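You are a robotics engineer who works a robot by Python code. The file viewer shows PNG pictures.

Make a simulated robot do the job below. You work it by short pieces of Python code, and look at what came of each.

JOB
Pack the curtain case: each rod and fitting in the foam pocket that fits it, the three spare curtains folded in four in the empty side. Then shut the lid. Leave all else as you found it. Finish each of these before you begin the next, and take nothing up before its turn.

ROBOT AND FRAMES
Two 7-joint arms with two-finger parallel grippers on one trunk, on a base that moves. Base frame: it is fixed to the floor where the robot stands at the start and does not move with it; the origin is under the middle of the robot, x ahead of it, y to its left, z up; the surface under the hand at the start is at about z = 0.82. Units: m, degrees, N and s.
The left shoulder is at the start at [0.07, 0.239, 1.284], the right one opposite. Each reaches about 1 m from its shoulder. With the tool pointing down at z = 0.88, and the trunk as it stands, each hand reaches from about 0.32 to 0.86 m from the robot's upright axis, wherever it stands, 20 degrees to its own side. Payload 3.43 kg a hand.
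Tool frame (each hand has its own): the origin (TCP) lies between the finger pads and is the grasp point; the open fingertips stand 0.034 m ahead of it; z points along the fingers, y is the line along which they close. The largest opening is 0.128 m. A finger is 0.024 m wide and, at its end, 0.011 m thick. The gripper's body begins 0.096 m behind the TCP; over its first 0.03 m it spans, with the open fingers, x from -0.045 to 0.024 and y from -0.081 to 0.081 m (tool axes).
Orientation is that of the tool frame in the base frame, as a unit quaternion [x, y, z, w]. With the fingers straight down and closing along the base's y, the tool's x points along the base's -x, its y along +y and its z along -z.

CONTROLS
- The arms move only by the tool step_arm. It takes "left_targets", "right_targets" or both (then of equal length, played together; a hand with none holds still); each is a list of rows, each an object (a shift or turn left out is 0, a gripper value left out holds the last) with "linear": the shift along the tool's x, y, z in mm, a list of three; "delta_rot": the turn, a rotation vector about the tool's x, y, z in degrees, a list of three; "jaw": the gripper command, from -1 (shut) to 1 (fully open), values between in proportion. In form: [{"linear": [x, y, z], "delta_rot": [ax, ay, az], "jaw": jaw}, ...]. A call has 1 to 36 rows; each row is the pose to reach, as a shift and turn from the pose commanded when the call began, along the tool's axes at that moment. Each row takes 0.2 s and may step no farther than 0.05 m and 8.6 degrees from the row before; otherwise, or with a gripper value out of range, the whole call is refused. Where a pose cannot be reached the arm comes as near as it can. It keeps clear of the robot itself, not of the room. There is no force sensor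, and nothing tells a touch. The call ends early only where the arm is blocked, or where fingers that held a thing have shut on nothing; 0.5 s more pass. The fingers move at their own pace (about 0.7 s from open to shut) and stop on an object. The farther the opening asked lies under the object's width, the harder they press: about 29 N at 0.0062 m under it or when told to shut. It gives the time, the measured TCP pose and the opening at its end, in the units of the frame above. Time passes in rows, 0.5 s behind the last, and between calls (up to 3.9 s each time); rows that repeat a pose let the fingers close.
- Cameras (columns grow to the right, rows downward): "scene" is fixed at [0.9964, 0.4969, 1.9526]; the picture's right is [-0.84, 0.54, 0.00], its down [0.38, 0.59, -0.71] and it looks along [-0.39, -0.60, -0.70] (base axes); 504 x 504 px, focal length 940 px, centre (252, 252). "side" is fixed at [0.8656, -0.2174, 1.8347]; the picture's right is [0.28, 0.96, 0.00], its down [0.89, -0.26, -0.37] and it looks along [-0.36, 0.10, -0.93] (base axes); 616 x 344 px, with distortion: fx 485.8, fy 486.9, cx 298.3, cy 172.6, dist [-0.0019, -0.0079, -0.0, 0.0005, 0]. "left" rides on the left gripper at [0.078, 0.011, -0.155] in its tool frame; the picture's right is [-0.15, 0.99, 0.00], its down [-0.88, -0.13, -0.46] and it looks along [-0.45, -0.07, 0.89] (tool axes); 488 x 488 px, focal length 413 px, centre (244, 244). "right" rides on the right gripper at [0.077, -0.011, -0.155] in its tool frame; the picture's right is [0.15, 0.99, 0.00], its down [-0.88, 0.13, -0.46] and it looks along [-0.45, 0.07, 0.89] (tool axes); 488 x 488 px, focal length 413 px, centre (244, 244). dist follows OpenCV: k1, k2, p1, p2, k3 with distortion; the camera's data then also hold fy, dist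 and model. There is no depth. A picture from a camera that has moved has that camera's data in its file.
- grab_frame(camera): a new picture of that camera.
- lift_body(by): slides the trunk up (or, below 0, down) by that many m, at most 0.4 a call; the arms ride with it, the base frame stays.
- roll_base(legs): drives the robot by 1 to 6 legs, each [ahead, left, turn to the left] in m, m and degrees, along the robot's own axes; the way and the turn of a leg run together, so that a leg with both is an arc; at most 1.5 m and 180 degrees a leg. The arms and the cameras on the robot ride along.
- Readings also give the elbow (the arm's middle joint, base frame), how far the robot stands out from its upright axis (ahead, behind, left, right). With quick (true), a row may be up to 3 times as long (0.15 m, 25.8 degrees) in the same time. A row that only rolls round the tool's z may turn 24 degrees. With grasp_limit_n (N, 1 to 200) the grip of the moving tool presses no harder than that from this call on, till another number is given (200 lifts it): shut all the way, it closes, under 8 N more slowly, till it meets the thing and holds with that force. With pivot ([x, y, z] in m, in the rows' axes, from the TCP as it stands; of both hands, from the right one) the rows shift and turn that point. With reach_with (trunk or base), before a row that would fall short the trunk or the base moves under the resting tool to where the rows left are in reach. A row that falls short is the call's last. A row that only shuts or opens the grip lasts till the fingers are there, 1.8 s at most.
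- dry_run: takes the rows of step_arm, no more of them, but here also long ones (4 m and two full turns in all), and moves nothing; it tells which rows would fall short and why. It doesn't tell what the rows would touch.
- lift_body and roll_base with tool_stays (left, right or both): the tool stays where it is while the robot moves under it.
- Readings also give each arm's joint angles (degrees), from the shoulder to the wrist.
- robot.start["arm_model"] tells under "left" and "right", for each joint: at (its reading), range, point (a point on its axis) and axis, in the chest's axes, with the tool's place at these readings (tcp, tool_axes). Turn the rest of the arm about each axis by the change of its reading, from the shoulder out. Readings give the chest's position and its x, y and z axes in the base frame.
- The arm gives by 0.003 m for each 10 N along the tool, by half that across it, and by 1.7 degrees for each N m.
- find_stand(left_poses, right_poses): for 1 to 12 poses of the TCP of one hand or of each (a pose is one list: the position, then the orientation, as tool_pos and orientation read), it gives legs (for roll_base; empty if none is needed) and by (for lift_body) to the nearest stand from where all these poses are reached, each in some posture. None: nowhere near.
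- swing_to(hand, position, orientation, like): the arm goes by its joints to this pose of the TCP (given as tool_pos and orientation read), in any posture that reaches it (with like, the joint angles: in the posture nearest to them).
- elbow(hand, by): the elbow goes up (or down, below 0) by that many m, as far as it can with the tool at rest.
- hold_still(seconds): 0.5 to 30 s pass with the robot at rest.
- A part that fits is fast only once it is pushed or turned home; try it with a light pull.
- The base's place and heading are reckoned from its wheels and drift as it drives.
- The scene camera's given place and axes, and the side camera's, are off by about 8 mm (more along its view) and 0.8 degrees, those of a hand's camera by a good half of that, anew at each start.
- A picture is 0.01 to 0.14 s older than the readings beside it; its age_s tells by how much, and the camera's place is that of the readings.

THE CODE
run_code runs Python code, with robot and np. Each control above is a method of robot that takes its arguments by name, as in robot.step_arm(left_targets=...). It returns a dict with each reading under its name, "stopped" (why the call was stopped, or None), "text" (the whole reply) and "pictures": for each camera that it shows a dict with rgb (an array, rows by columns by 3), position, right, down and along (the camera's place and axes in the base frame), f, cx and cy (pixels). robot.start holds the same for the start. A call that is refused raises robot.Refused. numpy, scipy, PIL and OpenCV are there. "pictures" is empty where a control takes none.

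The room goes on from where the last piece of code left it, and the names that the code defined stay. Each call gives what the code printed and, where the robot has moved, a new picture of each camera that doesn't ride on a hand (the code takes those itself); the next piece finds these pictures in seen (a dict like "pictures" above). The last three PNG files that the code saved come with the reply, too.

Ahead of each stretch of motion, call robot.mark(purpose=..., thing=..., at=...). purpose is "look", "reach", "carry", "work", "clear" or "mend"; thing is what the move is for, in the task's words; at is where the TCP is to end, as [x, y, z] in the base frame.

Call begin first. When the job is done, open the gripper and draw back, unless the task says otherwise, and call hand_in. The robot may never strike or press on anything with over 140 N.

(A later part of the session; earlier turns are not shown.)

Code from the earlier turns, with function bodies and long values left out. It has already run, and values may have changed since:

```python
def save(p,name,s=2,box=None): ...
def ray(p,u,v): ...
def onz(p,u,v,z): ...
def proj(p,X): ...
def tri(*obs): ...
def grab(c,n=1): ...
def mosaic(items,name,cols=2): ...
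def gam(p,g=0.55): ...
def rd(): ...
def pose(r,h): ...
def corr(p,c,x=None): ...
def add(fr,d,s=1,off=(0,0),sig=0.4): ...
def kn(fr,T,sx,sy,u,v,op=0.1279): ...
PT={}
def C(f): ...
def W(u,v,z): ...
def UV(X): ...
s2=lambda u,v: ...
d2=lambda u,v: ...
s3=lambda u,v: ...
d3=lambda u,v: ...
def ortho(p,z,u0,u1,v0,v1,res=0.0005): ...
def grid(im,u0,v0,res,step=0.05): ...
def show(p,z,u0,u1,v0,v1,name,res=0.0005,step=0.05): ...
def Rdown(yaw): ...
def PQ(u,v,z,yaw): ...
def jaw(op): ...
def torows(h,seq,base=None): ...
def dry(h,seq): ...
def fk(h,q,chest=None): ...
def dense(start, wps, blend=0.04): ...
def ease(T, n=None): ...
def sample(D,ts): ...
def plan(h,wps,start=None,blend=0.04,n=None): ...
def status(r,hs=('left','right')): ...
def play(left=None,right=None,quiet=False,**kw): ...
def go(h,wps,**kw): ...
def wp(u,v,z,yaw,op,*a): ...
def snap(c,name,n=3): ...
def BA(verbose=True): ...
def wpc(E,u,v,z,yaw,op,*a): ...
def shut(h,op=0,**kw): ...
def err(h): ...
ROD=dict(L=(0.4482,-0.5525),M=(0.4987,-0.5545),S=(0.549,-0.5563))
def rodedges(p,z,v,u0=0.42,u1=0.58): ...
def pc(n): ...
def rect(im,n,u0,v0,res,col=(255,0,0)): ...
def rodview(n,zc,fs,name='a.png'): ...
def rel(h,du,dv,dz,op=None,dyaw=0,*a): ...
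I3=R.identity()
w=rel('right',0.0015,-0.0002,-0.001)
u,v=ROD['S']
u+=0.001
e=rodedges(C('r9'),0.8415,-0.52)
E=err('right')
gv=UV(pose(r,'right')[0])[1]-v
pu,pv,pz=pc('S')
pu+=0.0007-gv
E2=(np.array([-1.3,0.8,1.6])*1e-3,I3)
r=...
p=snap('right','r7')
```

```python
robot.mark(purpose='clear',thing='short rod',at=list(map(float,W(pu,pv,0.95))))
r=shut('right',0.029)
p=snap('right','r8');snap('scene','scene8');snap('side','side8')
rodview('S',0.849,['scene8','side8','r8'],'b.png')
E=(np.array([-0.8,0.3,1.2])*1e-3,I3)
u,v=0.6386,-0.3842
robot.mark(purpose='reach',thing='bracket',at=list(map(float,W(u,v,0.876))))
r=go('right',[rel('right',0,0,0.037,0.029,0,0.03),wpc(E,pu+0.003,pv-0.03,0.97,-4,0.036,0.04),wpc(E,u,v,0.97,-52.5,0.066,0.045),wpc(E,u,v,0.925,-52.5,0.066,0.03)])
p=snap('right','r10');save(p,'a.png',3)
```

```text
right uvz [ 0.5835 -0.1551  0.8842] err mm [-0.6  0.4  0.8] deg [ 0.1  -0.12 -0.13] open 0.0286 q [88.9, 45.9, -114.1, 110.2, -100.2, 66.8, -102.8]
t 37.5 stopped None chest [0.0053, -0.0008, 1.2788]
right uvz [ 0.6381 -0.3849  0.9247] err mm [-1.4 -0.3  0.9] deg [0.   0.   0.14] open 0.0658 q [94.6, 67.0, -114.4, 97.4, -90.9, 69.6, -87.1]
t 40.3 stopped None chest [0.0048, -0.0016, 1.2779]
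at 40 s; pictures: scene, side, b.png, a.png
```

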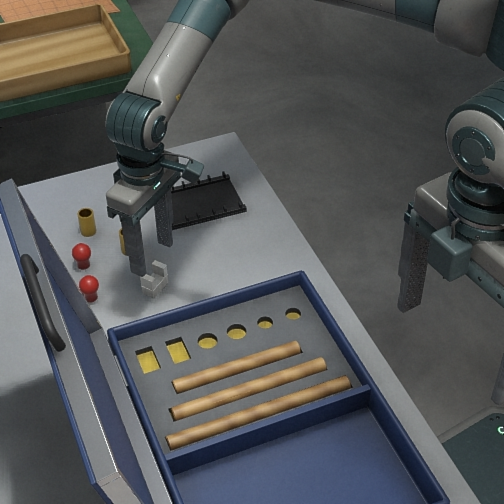

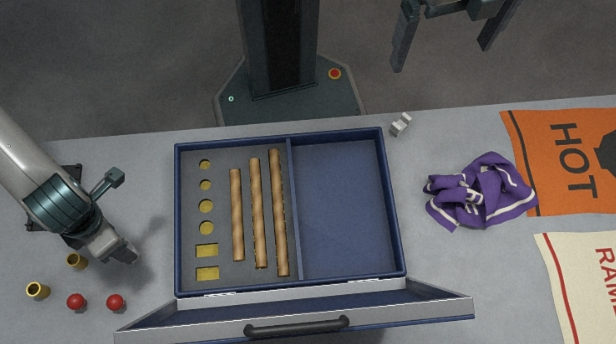

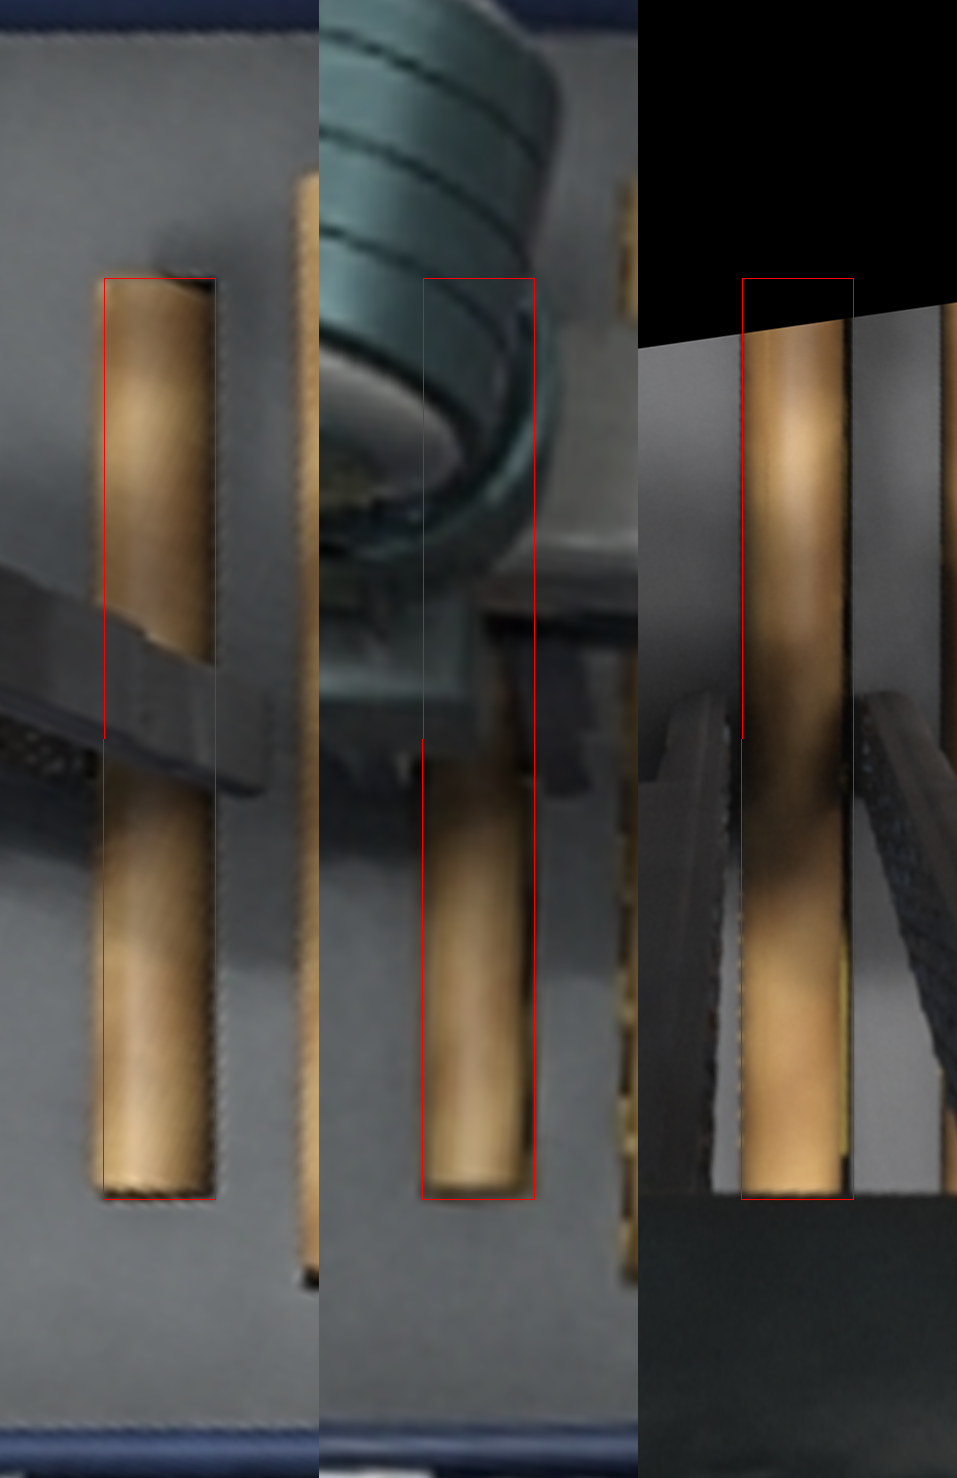

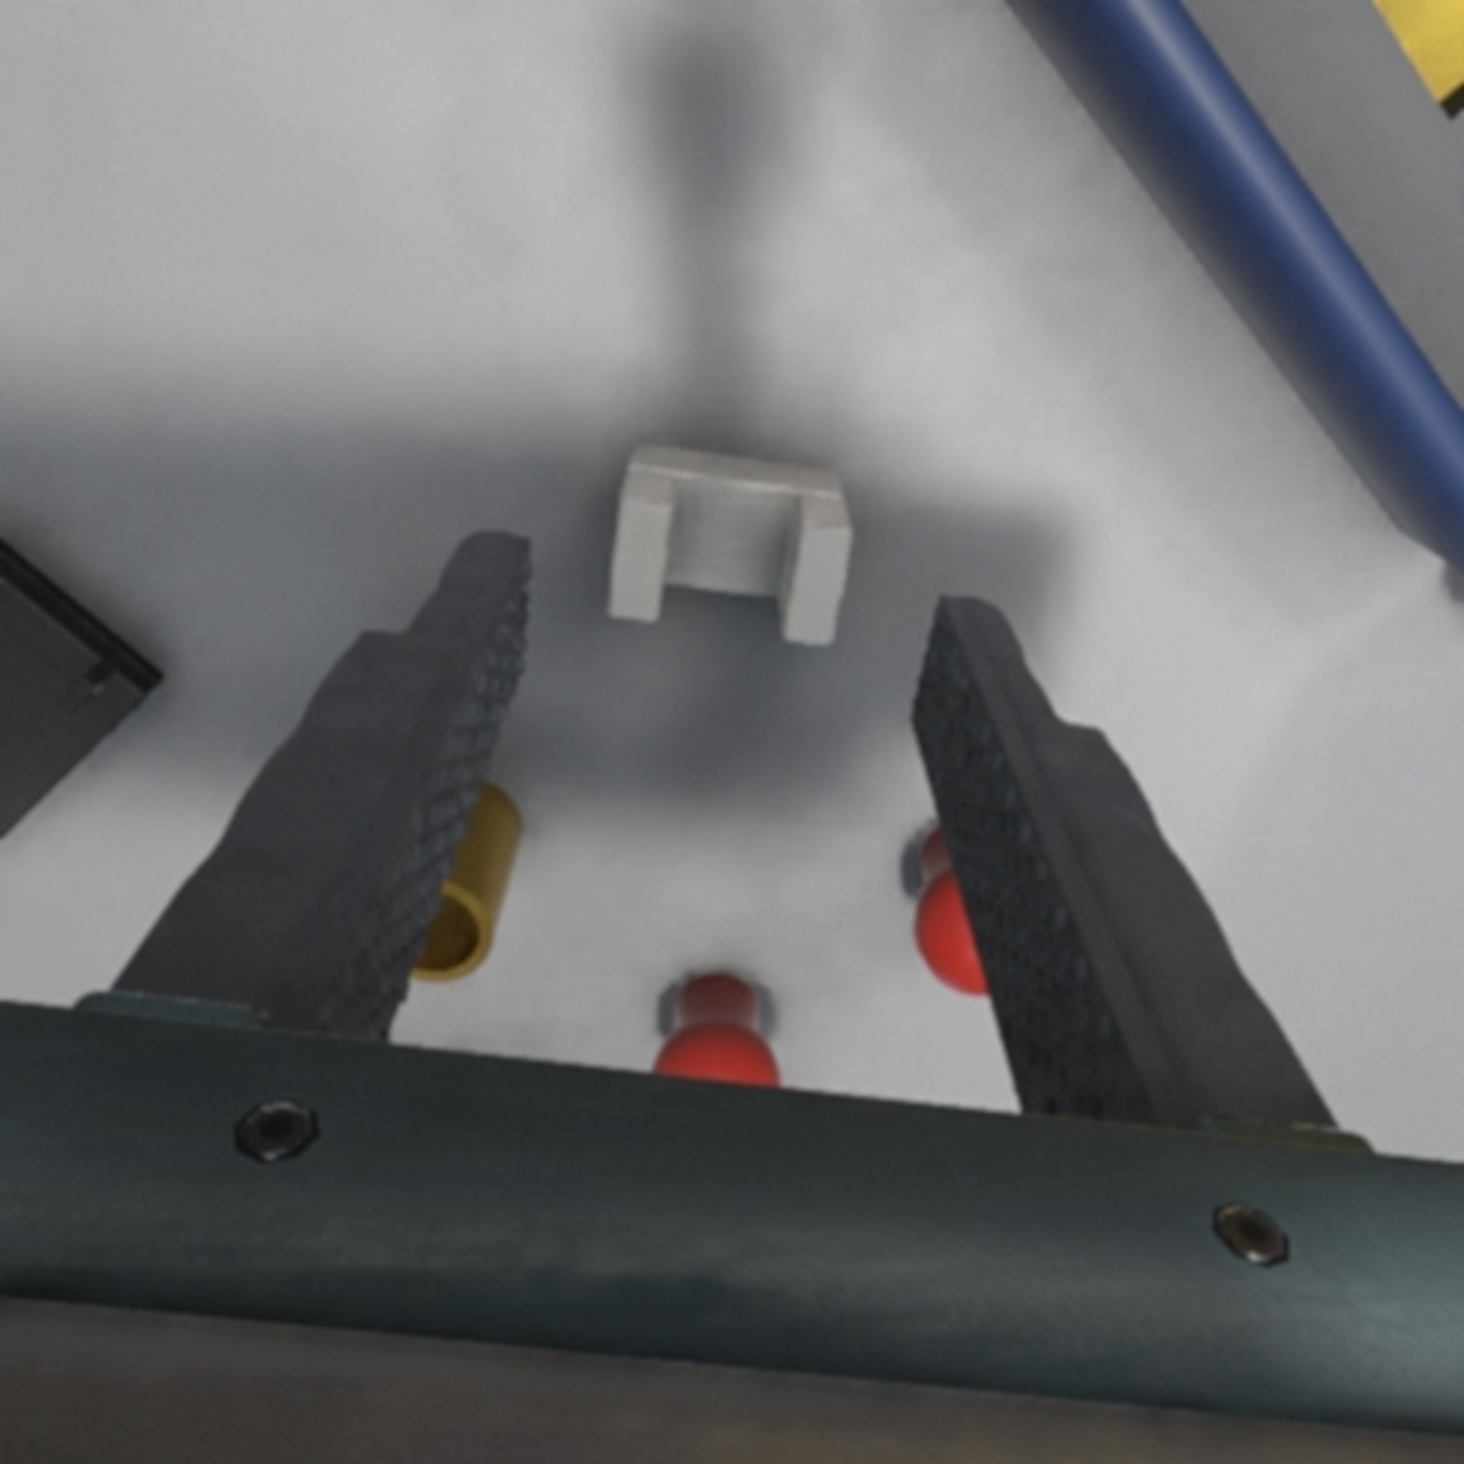

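```python
add('r10',dict(K1b=(622,499),K1c=(852,527),K1d=(834,646),K1a=(609,614)),3,sig=0.7)
info=BA()
Ks=np.array([UV(PT['K1'+k]) for k in 'abcd']);print(Ks,Ks.mean(0))
d=Ks[2]+Ks[3]-Ks[0]-Ks[1];print(np.degrees(np.arctan2(d[1],d[0]))-90,np.linalg.norm(d)/2,np.linalg.norm(Ks[0]-Ks[1]))
for z in (0.859,0.861,0.863):
    Kq=np.array([UV(onz(C('r10'),a/3,b/3,z)) for a,b in [(609,614),(622,499),(852,527),(834,646)]]);d=Kq[2]+Kq[3]-Kq[0]-Kq[1];print(Kq.mean(0),np.degrees(np.arctan2(d[1],d[0]))-90,np.linalg.norm(d)/2)
Kq=np.array([UV(onz(C('r10'),a/3,b/3,0.8225)) for a,b in [(636,446),(836,471)]]);print(Kq,np.linalg.norm(Kq[0]-Kq[1]))
for n in ['tube1','tube2','ball1','ball2','C1','C2','C3','C4']: print(n,UV(PT[n]))
print(pc('B1'),pc('B2'))
```

```text
scene [-0.0821 -0.3295  0.117 ] [-2.8332 -0.0007 -7.7971]
side [-0.4279  0.0251 -0.4399] [ 2.2603 -4.7412 -4.0101]
left [-0.1539  0.2017 -0.1682] [-3.8992 -3.2813 -4.7301]
right [-0.326  -0.0313  0.0378] [ 0.781  -1.4182 -3.243 ]
w,zt,oo [0.0116 0.0341 0.0008]
scene0 rms 0.17 max 0.47
side0 rms 0.4 max 2.64
left0 rms 0.13 max 0.27
right0 rms 0.27 max 1.13
r1 rms 0.16 max 0.29
r3 rms 0.2 max 0.41
r10 rms 0.12 max 0.31
kn rms 0.6 max 1.8
[[ 0.6287 -0.407   0.8609]
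 [ 0.6147 -0.3888  0.8606]
 [ 0.6484 -0.3623  0.8596]
 [ 0.6634 -0.3804  0.8609]] [ 0.6388 -0.3846  0.8605]
-52.161594287143394 0.04332401803733688 0.022943652420084143
[ 0.6394 -0.3853  0.859 ] -51.857093988005566 0.04363176504257289
[ 0.6389 -0.3848  0.861 ] -51.85709398800557 0.043240520465227854
[ 0.6384 -0.3843  0.863 ] -51.857093988005595 0.04284927588788288
[[ 0.6149 -0.3893  0.8225]
 [ 0.6482 -0.3625  0.8225]] 0.04267022277331327
tube1 [ 0.7044 -0.5605  0.8644]
tube2 [ 0.6527 -0.4861  0.8658]
ball1 [ 0.7348 -0.4811  0.8528]
ball2 [ 0.7432 -0.4036  0.8522]
C1 [ 0.4626 -0.2206  0.8484]
C2 [ 0.5108 -0.2206  0.8485]
C3 [ 0.5587 -0.2207  0.8484]
C4 [ 0.6066 -0.2207  0.8484]
[ 0.6548 -0.2208  0.8484] [ 0.7028 -0.2205  0.8484]
at 40 s; pictures: none, as the robot has not moved
```

```python
E=err('right')
u,v=0.6388,-0.3847
r=go('right',[wpc(E,u,v,0.877,-52,0.066,0.02)])
r=shut('right')
G=pose(r,'right');off=G[1].inv().apply(W(u,v,0.86)-G[0]);print('in hand',off)
p=snap('right','r11');save(p,'a.png',2)
pu,pv,pz=pc('B2');pu+=off[0]
E=err('right');E2=(np.array([-1.0,0.6,1.0])*1e-3,I3)
robot.mark(purpose='carry',thing='bracket',at=list(map(float,W(pu,pv,0.894))))
if 0.038<r['right_opening']<0.046:
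    r=go('right',[rel('right',0,0,0.03,None,0,0.025),wpc(E,u+0.003,v+0.01,0.962,-48,0,0.04),wpc(E2,pu,pv-0.005,0.962,0,0,0.04),wpc(E2,pu,pv,0.911,0,0,0.02)])
p=snap('right','r12');save(p,'b.png',3)
```

```text
right uvz [ 0.6395 -0.3848  0.8769] err mm [-0.7 -0.5  0.8] deg [ 0.    0.   -0.22] open 0.0658 q [90.1, 64.8, -116.4, 94.4, -92.4, 63.6, -87.1]
t 41.7 stopped None chest [0.0049, -0.0017, 1.2801]
right uvz [ 0.6397 -0.3847  0.8769] err mm [-0.5 -0.4  0.8] deg [ 0.06  0.1  -0.13] open 0.0429 q [90.0, 64.7, -116.3, 94.2, -92.1, 63.6, -87.4]
t 42.7 stopped None chest [0.005, -0.0016, 1.28]
in hand [ 0.0005 -0.0007  0.0169]
right uvz [ 0.704  -0.2206  0.9109] err mm [-0.4  0.4  0.9] deg [-0.11  0.01 -0.24] open 0.0429 q [91.0, 45.7, -112.3, 87.6, -88.5, 68.4, -128.0]
t 45.6 stopped None chest [0.0057, -0.001, 1.2788]
at 46 s; pictures: scene, side, a.png, b.png
```

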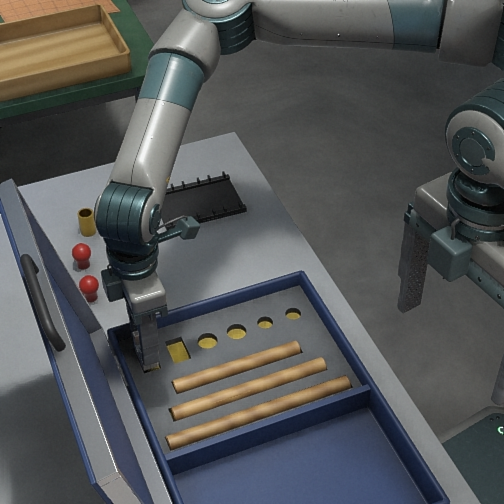

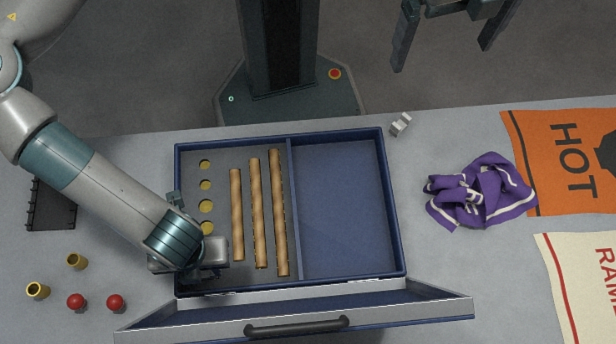

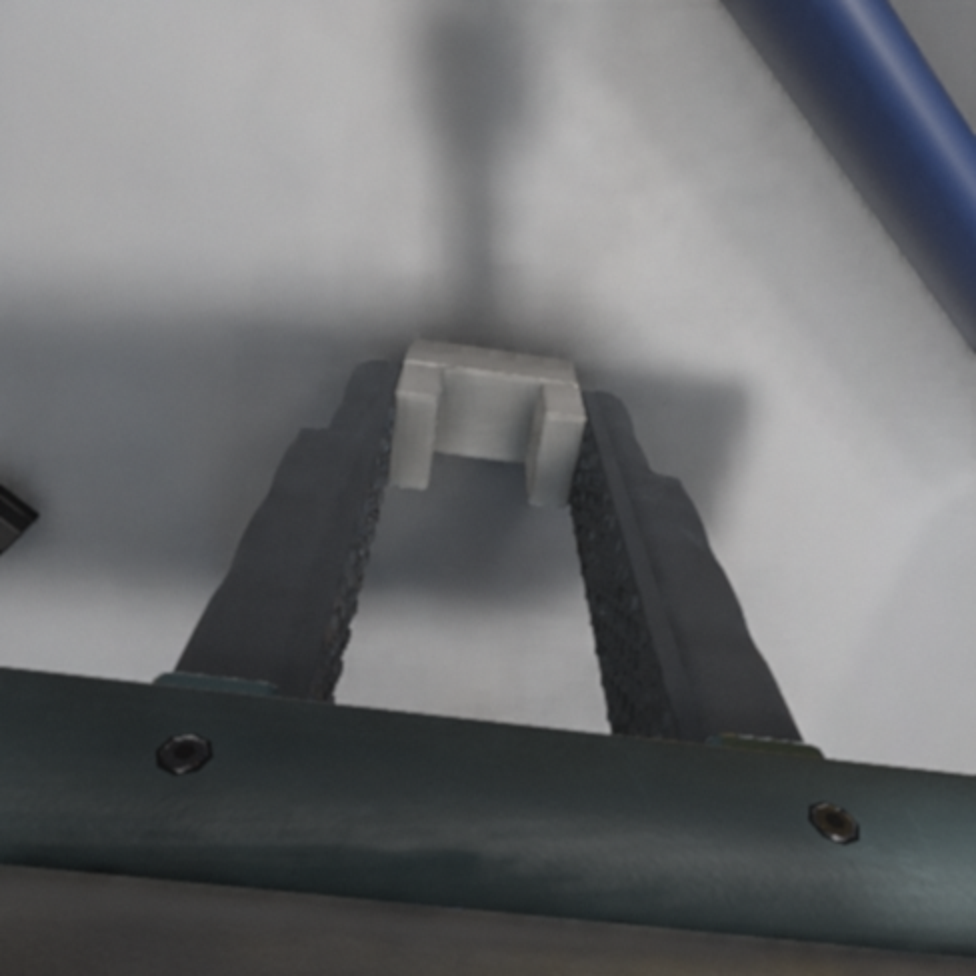

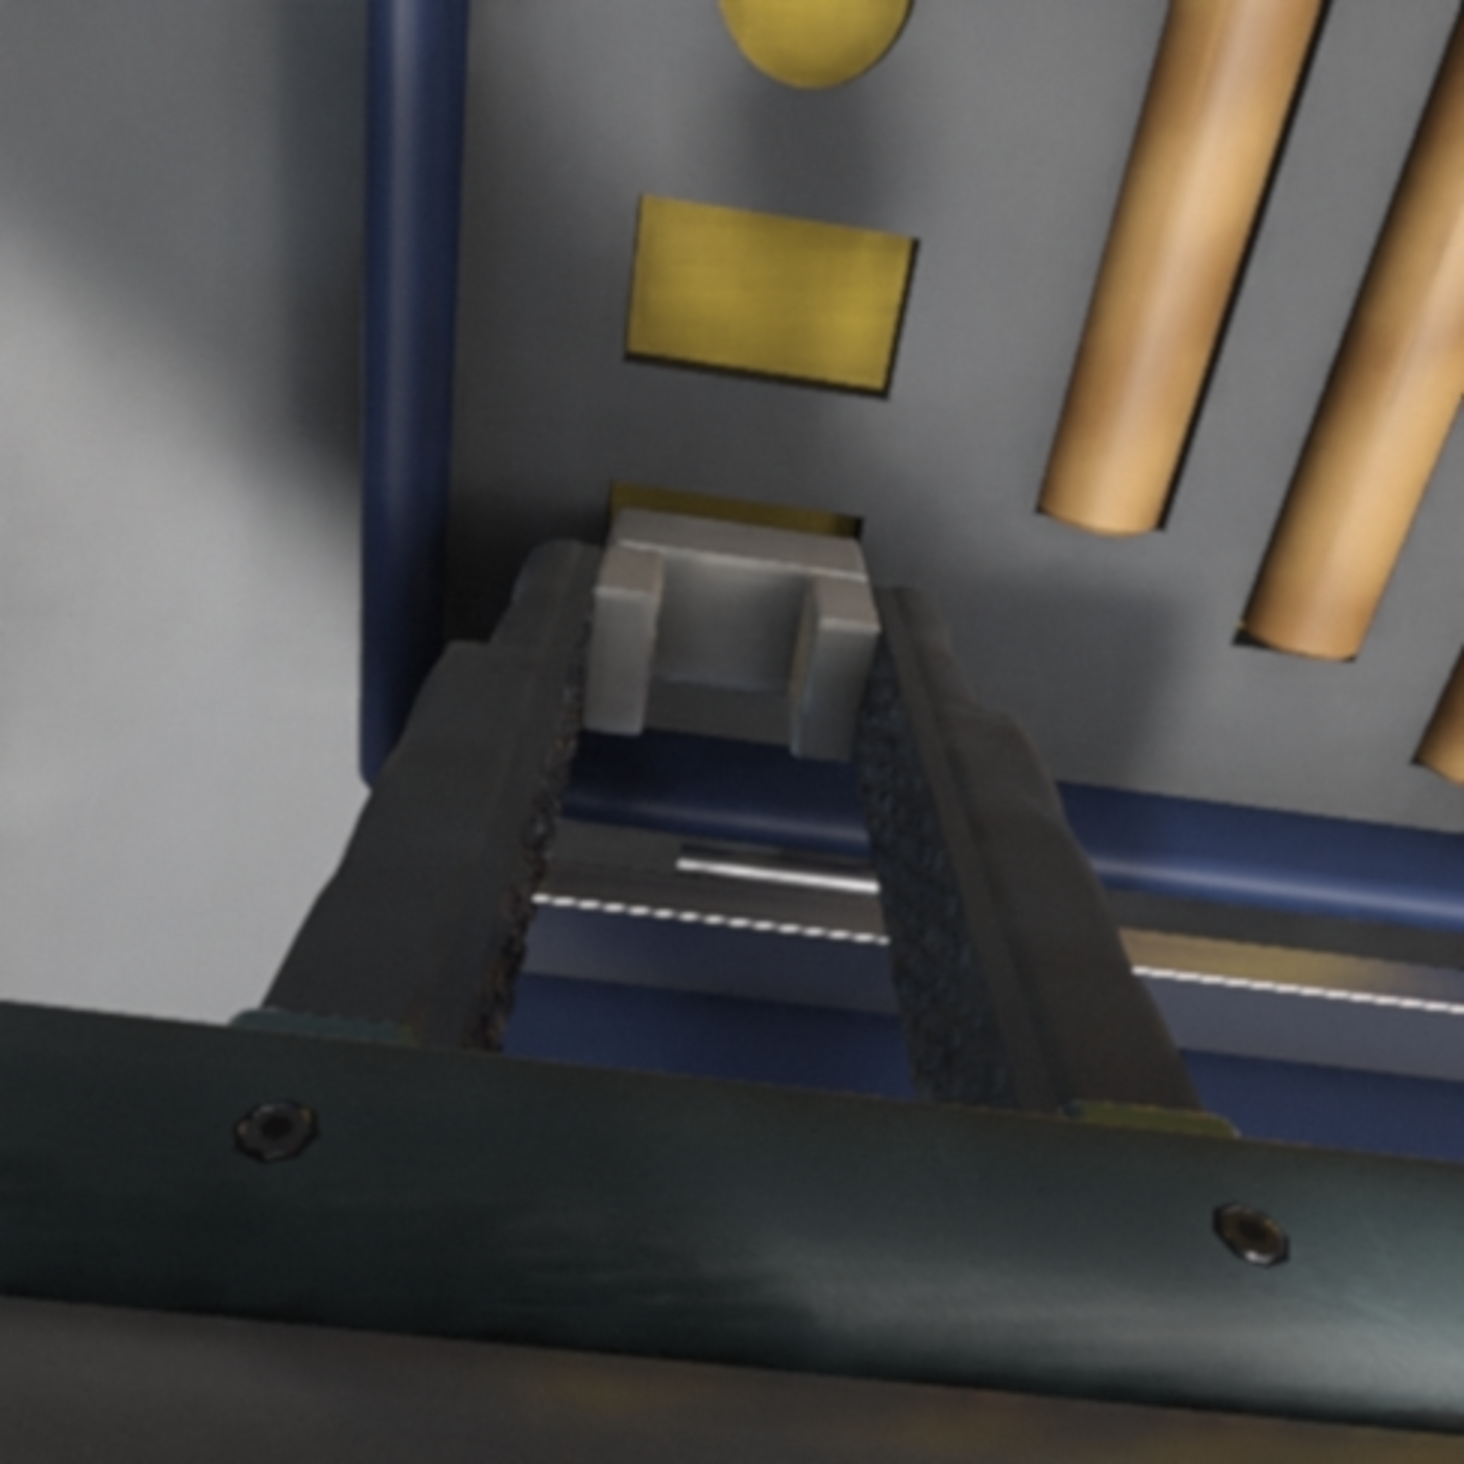

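```python
p=C('r12')
zb=0.8225+0.9109-0.8769
Kq=np.array([UV(onz(p,a/3,b/3,zb)) for a,b in [(620,507),(857,539)]]);print(Kq,Kq.mean(0))
Pq=np.array([UV(onz(p,a/3,b/3,0.8484)) for a,b in [(611,481),(864,517),(641,193),(920,237),(624,360),(887,400)]]);print(Pq,Pq[:2].mean(0))
dd=Pq[:2].mean(0)+[0.0016,0,0]-Kq.mean(0);print(dd)
if np.abs(dd[:2]).max()<0.003:
    r=go('right',[rel('right',dd[0],dd[1],-0.004,None,0,0.006),rel('right',dd[0],dd[1],0.8940-0.9109,None,0,0.007)])
p=snap('right','r13');save(p,'b.png',3)
```

```text
[[ 0.6916 -0.2421  0.8565]
 [ 0.6914 -0.1998  0.8565]] [ 0.6915 -0.2209  0.8565]
[[ 0.6896 -0.2446  0.8484]
 [ 0.6897 -0.1981  0.8484]
 [ 0.6413 -0.2445  0.8484]
 [ 0.6414 -0.1981  0.8484]
 [ 0.6681 -0.2445  0.8484]
 [ 0.6683 -0.1982  0.8484]] [ 0.6896 -0.2214  0.8484]
[-0.0003 -0.0004 -0.0081]
right uvz [ 0.7035 -0.2216  0.8949] err mm [-0.7 -0.2  1.8] deg [-0.11  0.01 -0.24] open 0.0429 q [89.5, 45.3, -112.4, 86.7, -89.3, 67.2, -128.1]
t 46.7 stopped None chest [0.0056, -0.001, 1.2788]
at 47 s; pictures: scene, side, b.png
```

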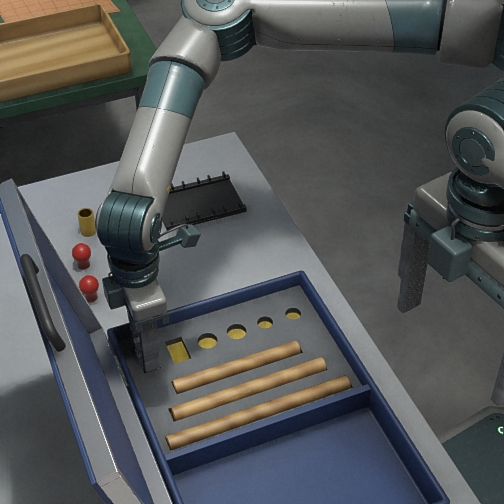

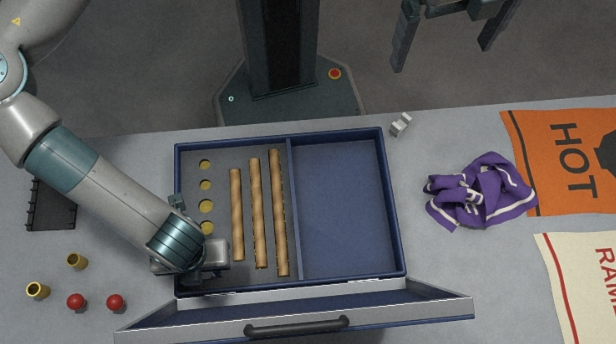

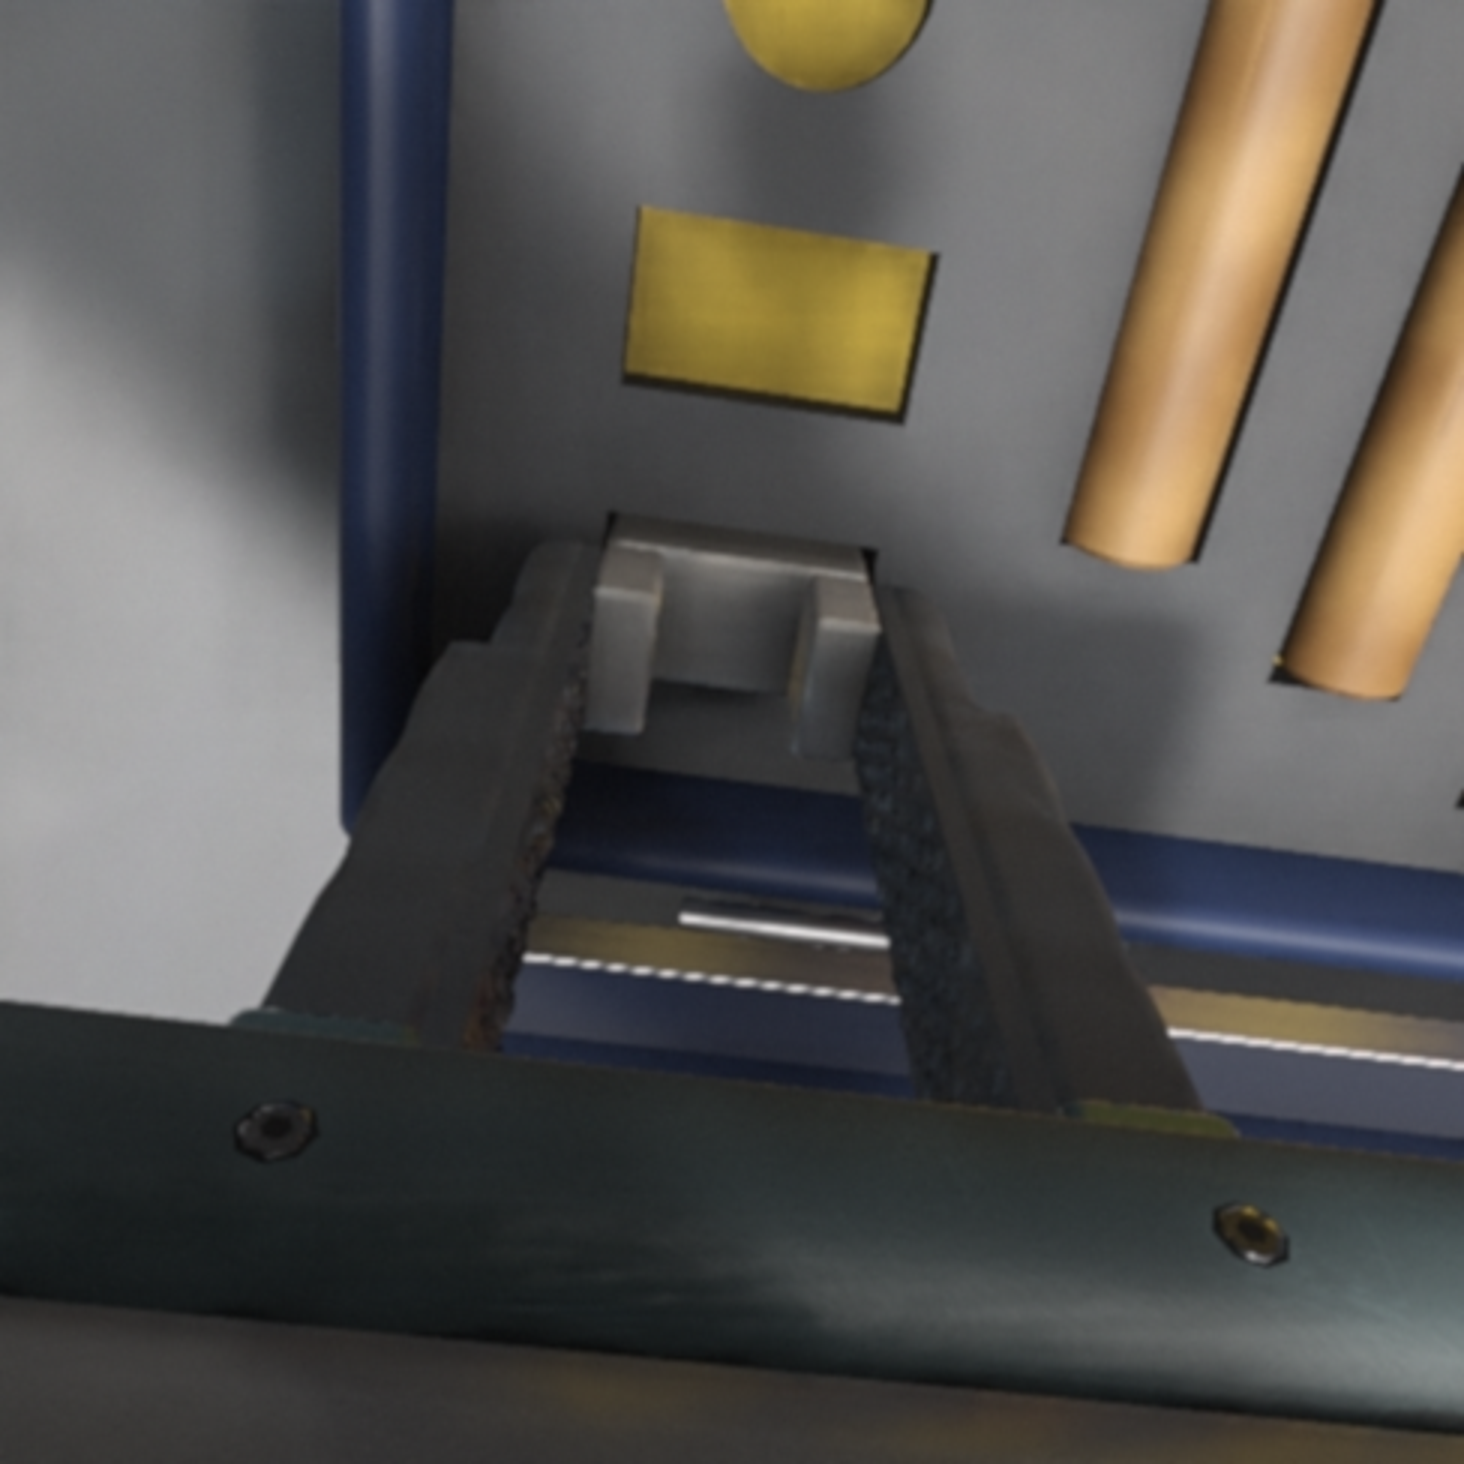

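```python
robot.mark(purpose='clear',thing='bracket',at=list(map(float,W(pu,pv,0.95))))
r=shut('right',0.052)
Ks=np.array([UV(PT['K2'+k]) for k in 'abcd']);print(Ks,Ks.mean(0))
d=Ks[0]+Ks[1]-Ks[2]-Ks[3];ky=np.degrees(np.arctan2(d[1],d[0]))-90;print(ky)
print('case corner',UV(onz(C('left0'),1174/5,240/5,0.872)),UV(onz(C('left0'),1150/5,222/5,0.872)))
u,v=Ks.mean(0)[:2]
E=(np.array([-0.5,0.8,1.0])*1e-3,I3)
sr=plan('right',[rel('right',0,0,0.04,0.052,0,0.03),wpc(E,pu-0.02,pv+0.02,0.975,2,0.054,0.04),wpc(E,u,v,0.975,ky,0.056,0.045),wpc(E,u,v,0.93,ky,0.056,0.03)])
sl=plan('left',[wp(0.47,0.58,1.33,0,0.128,0.04)])
print(len(sr),len(sl));print(robot.dry_run(left_targets=torows('left',sl+[sl[-1]]*(len(sr)-len(sl))),right_targets=torows('right',sr))['text'])
```

```text
right uvz [ 0.703  -0.2212  0.8942] err mm [-1.2  0.3  1.1] deg [-0.11  0.01 -0.24] open 0.052 q [89.5, 45.3, -112.4, 86.8, -89.4, 67.2, -128.0]
t 47.3 stopped None chest [0.0057, -0.001, 1.2788]
[[0.3806 0.2378 0.8586]
 [0.3977 0.2522 0.8601]
 [0.4255 0.2179 0.8578]
 [0.4078 0.203  0.8571]] [0.4029 0.2277 0.8584]
38.53030824828687
case corner [0.4196 0.1773 0.872 ] [0.4159 0.1714 0.872 ]
17 11
every row is in reach
at 47 s; pictures: scene, side
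```

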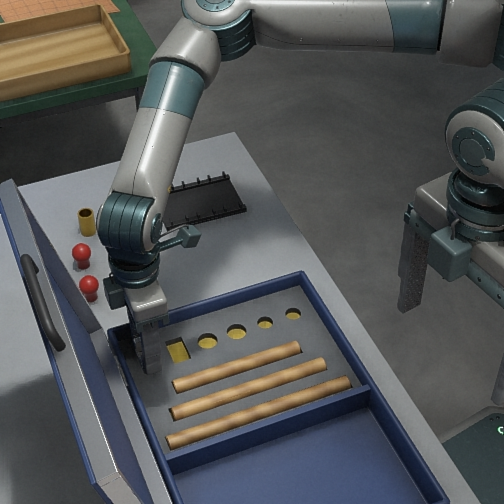

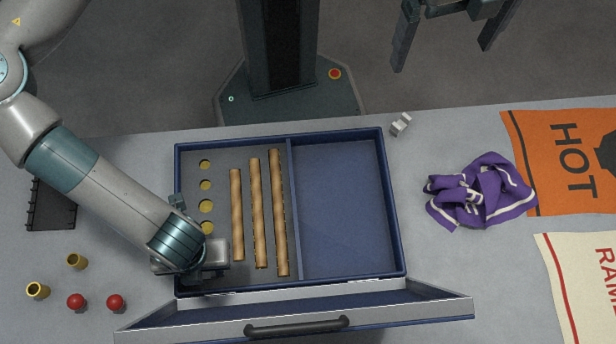

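```python
robot.mark(purpose='reach',thing='second bracket',at=list(map(float,W(u,v,0.877))))
r=play(left=sl,right=sr)
p=snap('right','r14');save(p,'a.png',3)
p=snap('left','l1');save(p,'b.png',3)
```

```text
left uvz [0.4689 0.5804 1.3308] err mm [-1.   0.6  0.8] deg [-0.01 -0.11  0.21] open 0.1279 q [128.3, 58.7, -101.8, 83.0, -72.7, 113.0, -164.3]
right uvz [0.4029 0.2265 0.9293] err mm [-0.8 -0.4  0.3] deg [-0.06  0.22 -0.09] open 0.0549 q [90.0, -5.3, -107.5, 100.8, -93.4, 72.7, -101.5]
t 52.2 stopped None chest [0.005, 0.0028, 1.2784]
at 52 s; pictures: scene, side, a.png, b.png
```

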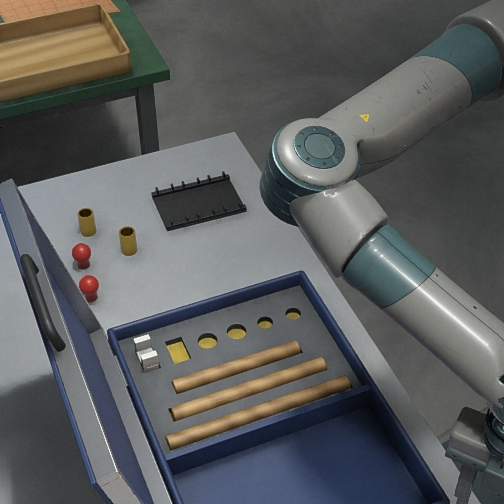

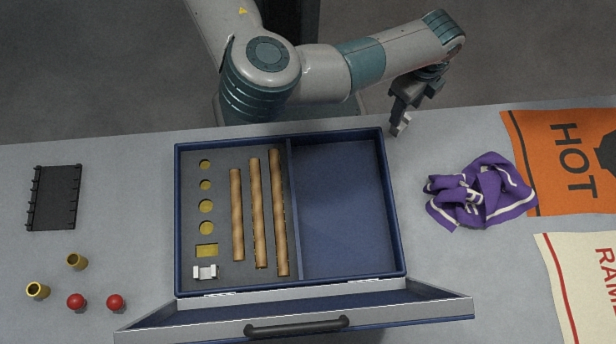

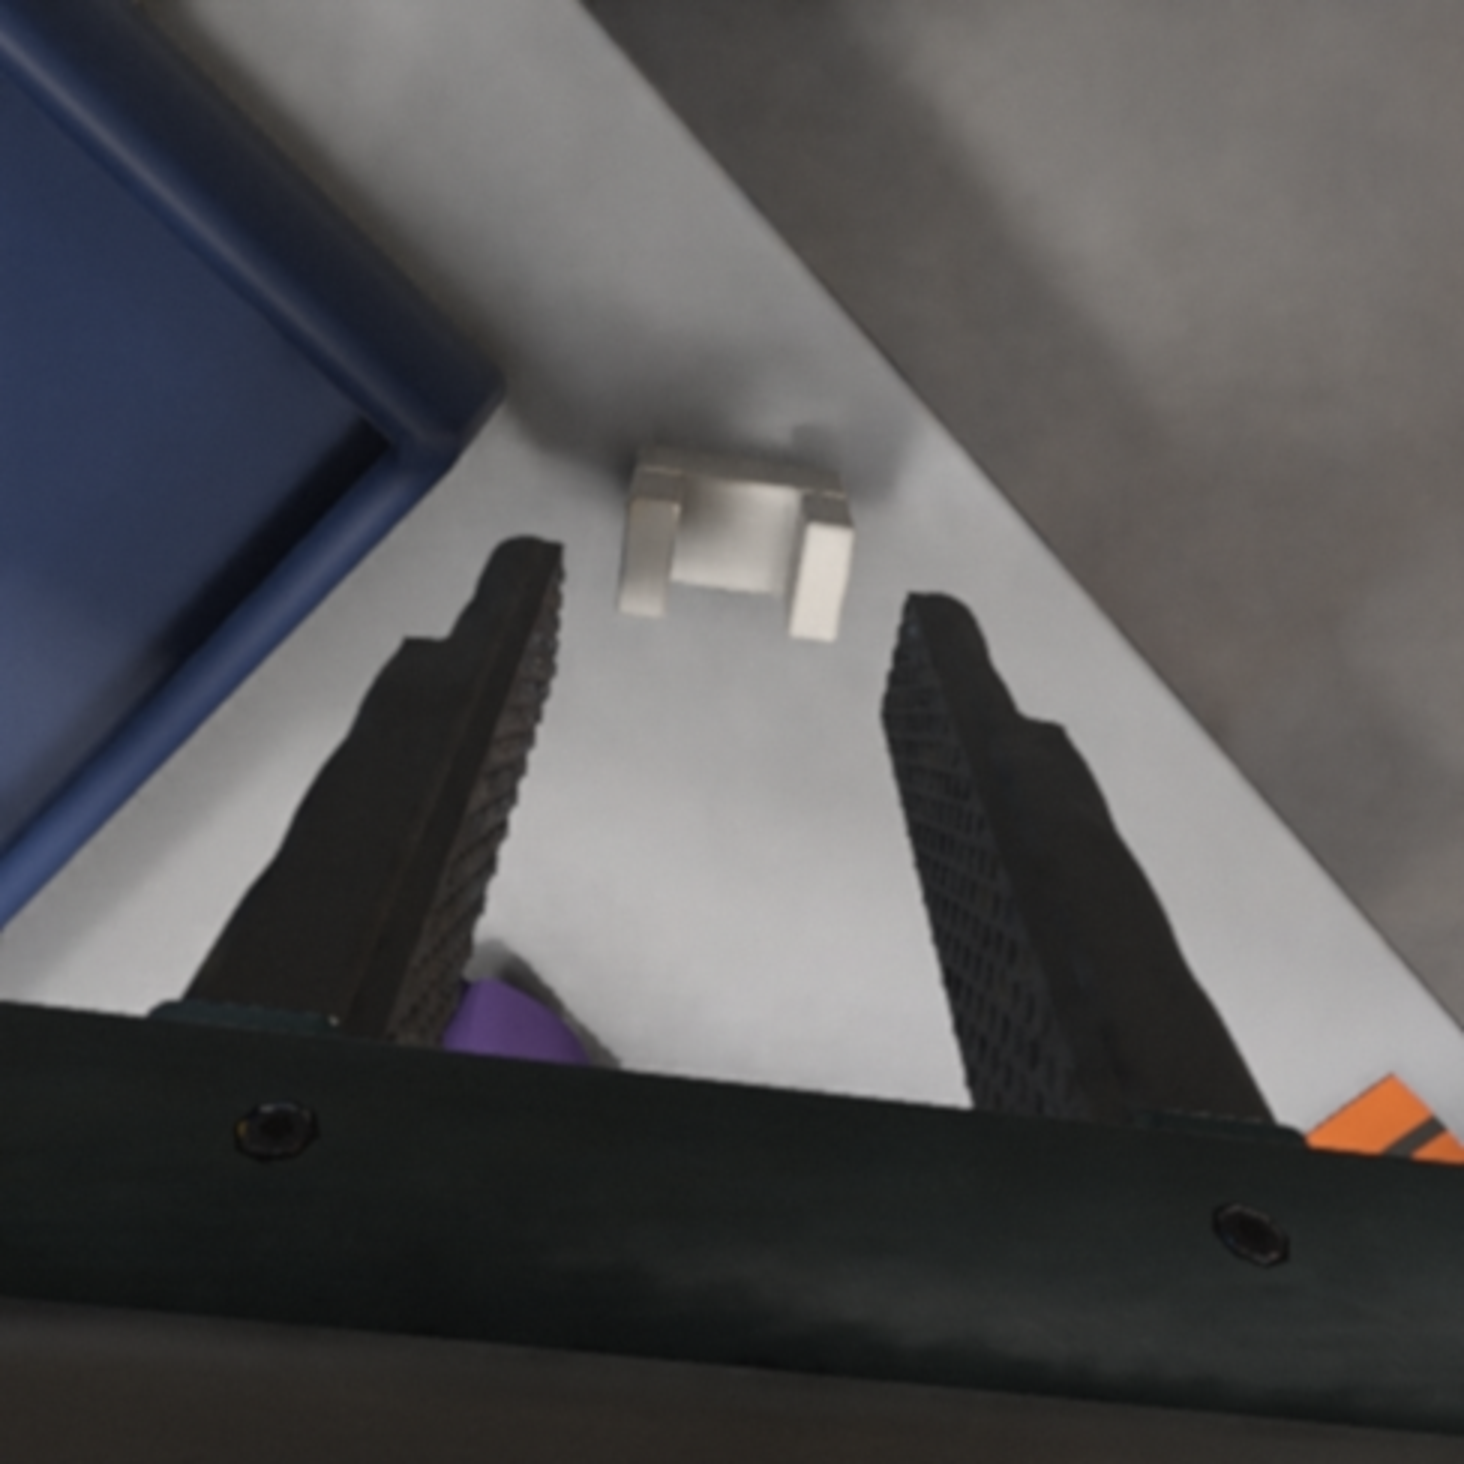

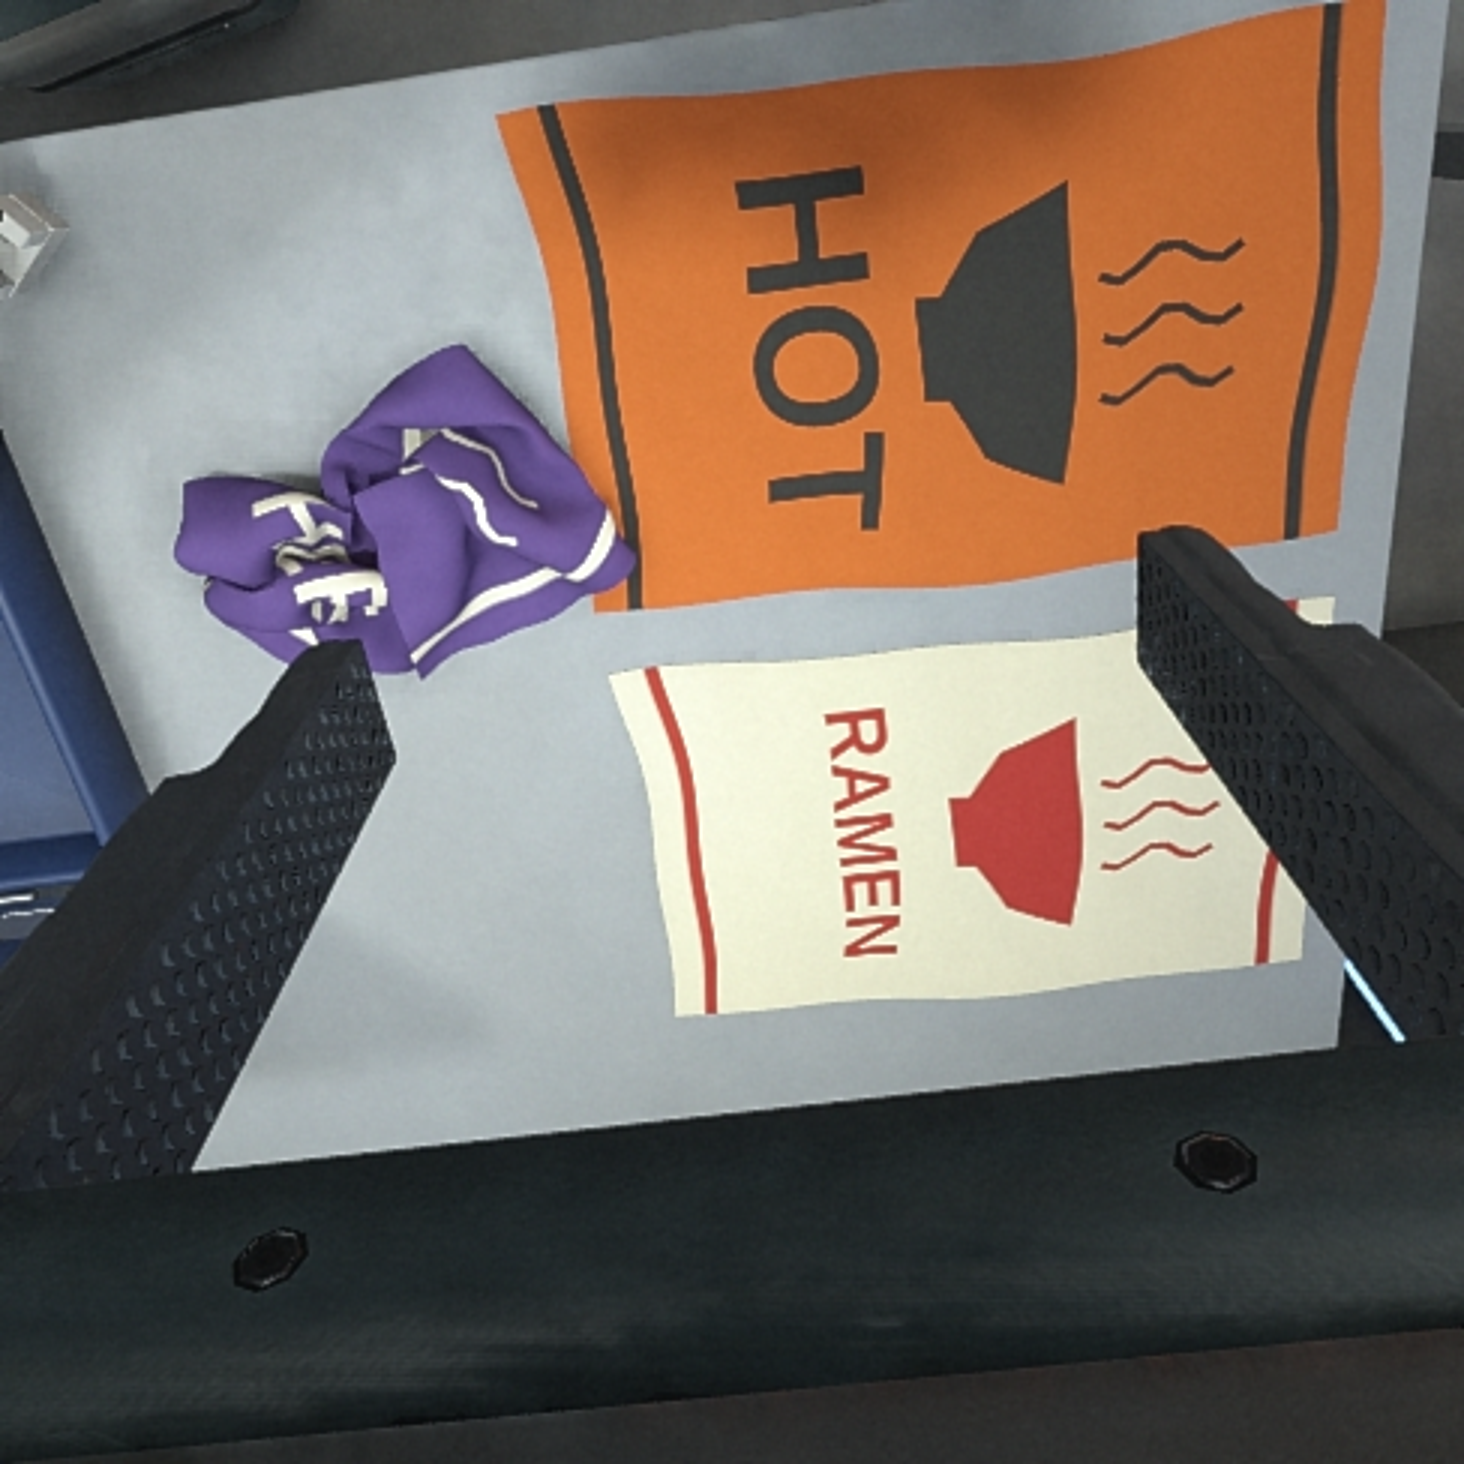

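```python
p=C('r14')
for z in (0.859,0.861):
    Kq=np.array([UV(onz(p,a/3,b/3,z)) for a,b in [(618,611),(630,498),(854,527),(836,640)]]);d=Kq[2]+Kq[3]-Kq[0]-Kq[1];print(Kq.mean(0),np.degrees(np.arctan2(d[1],d[0]))-90,np.linalg.norm(d)/2)
print('case corner',UV(onz(p,505/3,383/3,0.8225)),UV(onz(p,455/3,467/3,0.872)))
show(C('l1'),0.823,0.33,1.1,0.1,1.05,'a.png',0.0006)
```

```text
[0.4035 0.2282 0.859 ] 38.88790043756336 0.043197252042488095
[0.403  0.2277 0.861 ] 38.88790043756336 0.042818087175397514
case corner [0.4192 0.1747 0.8225] [0.4231 0.1772 0.872 ]
at 52 s; pictures: a.png
```

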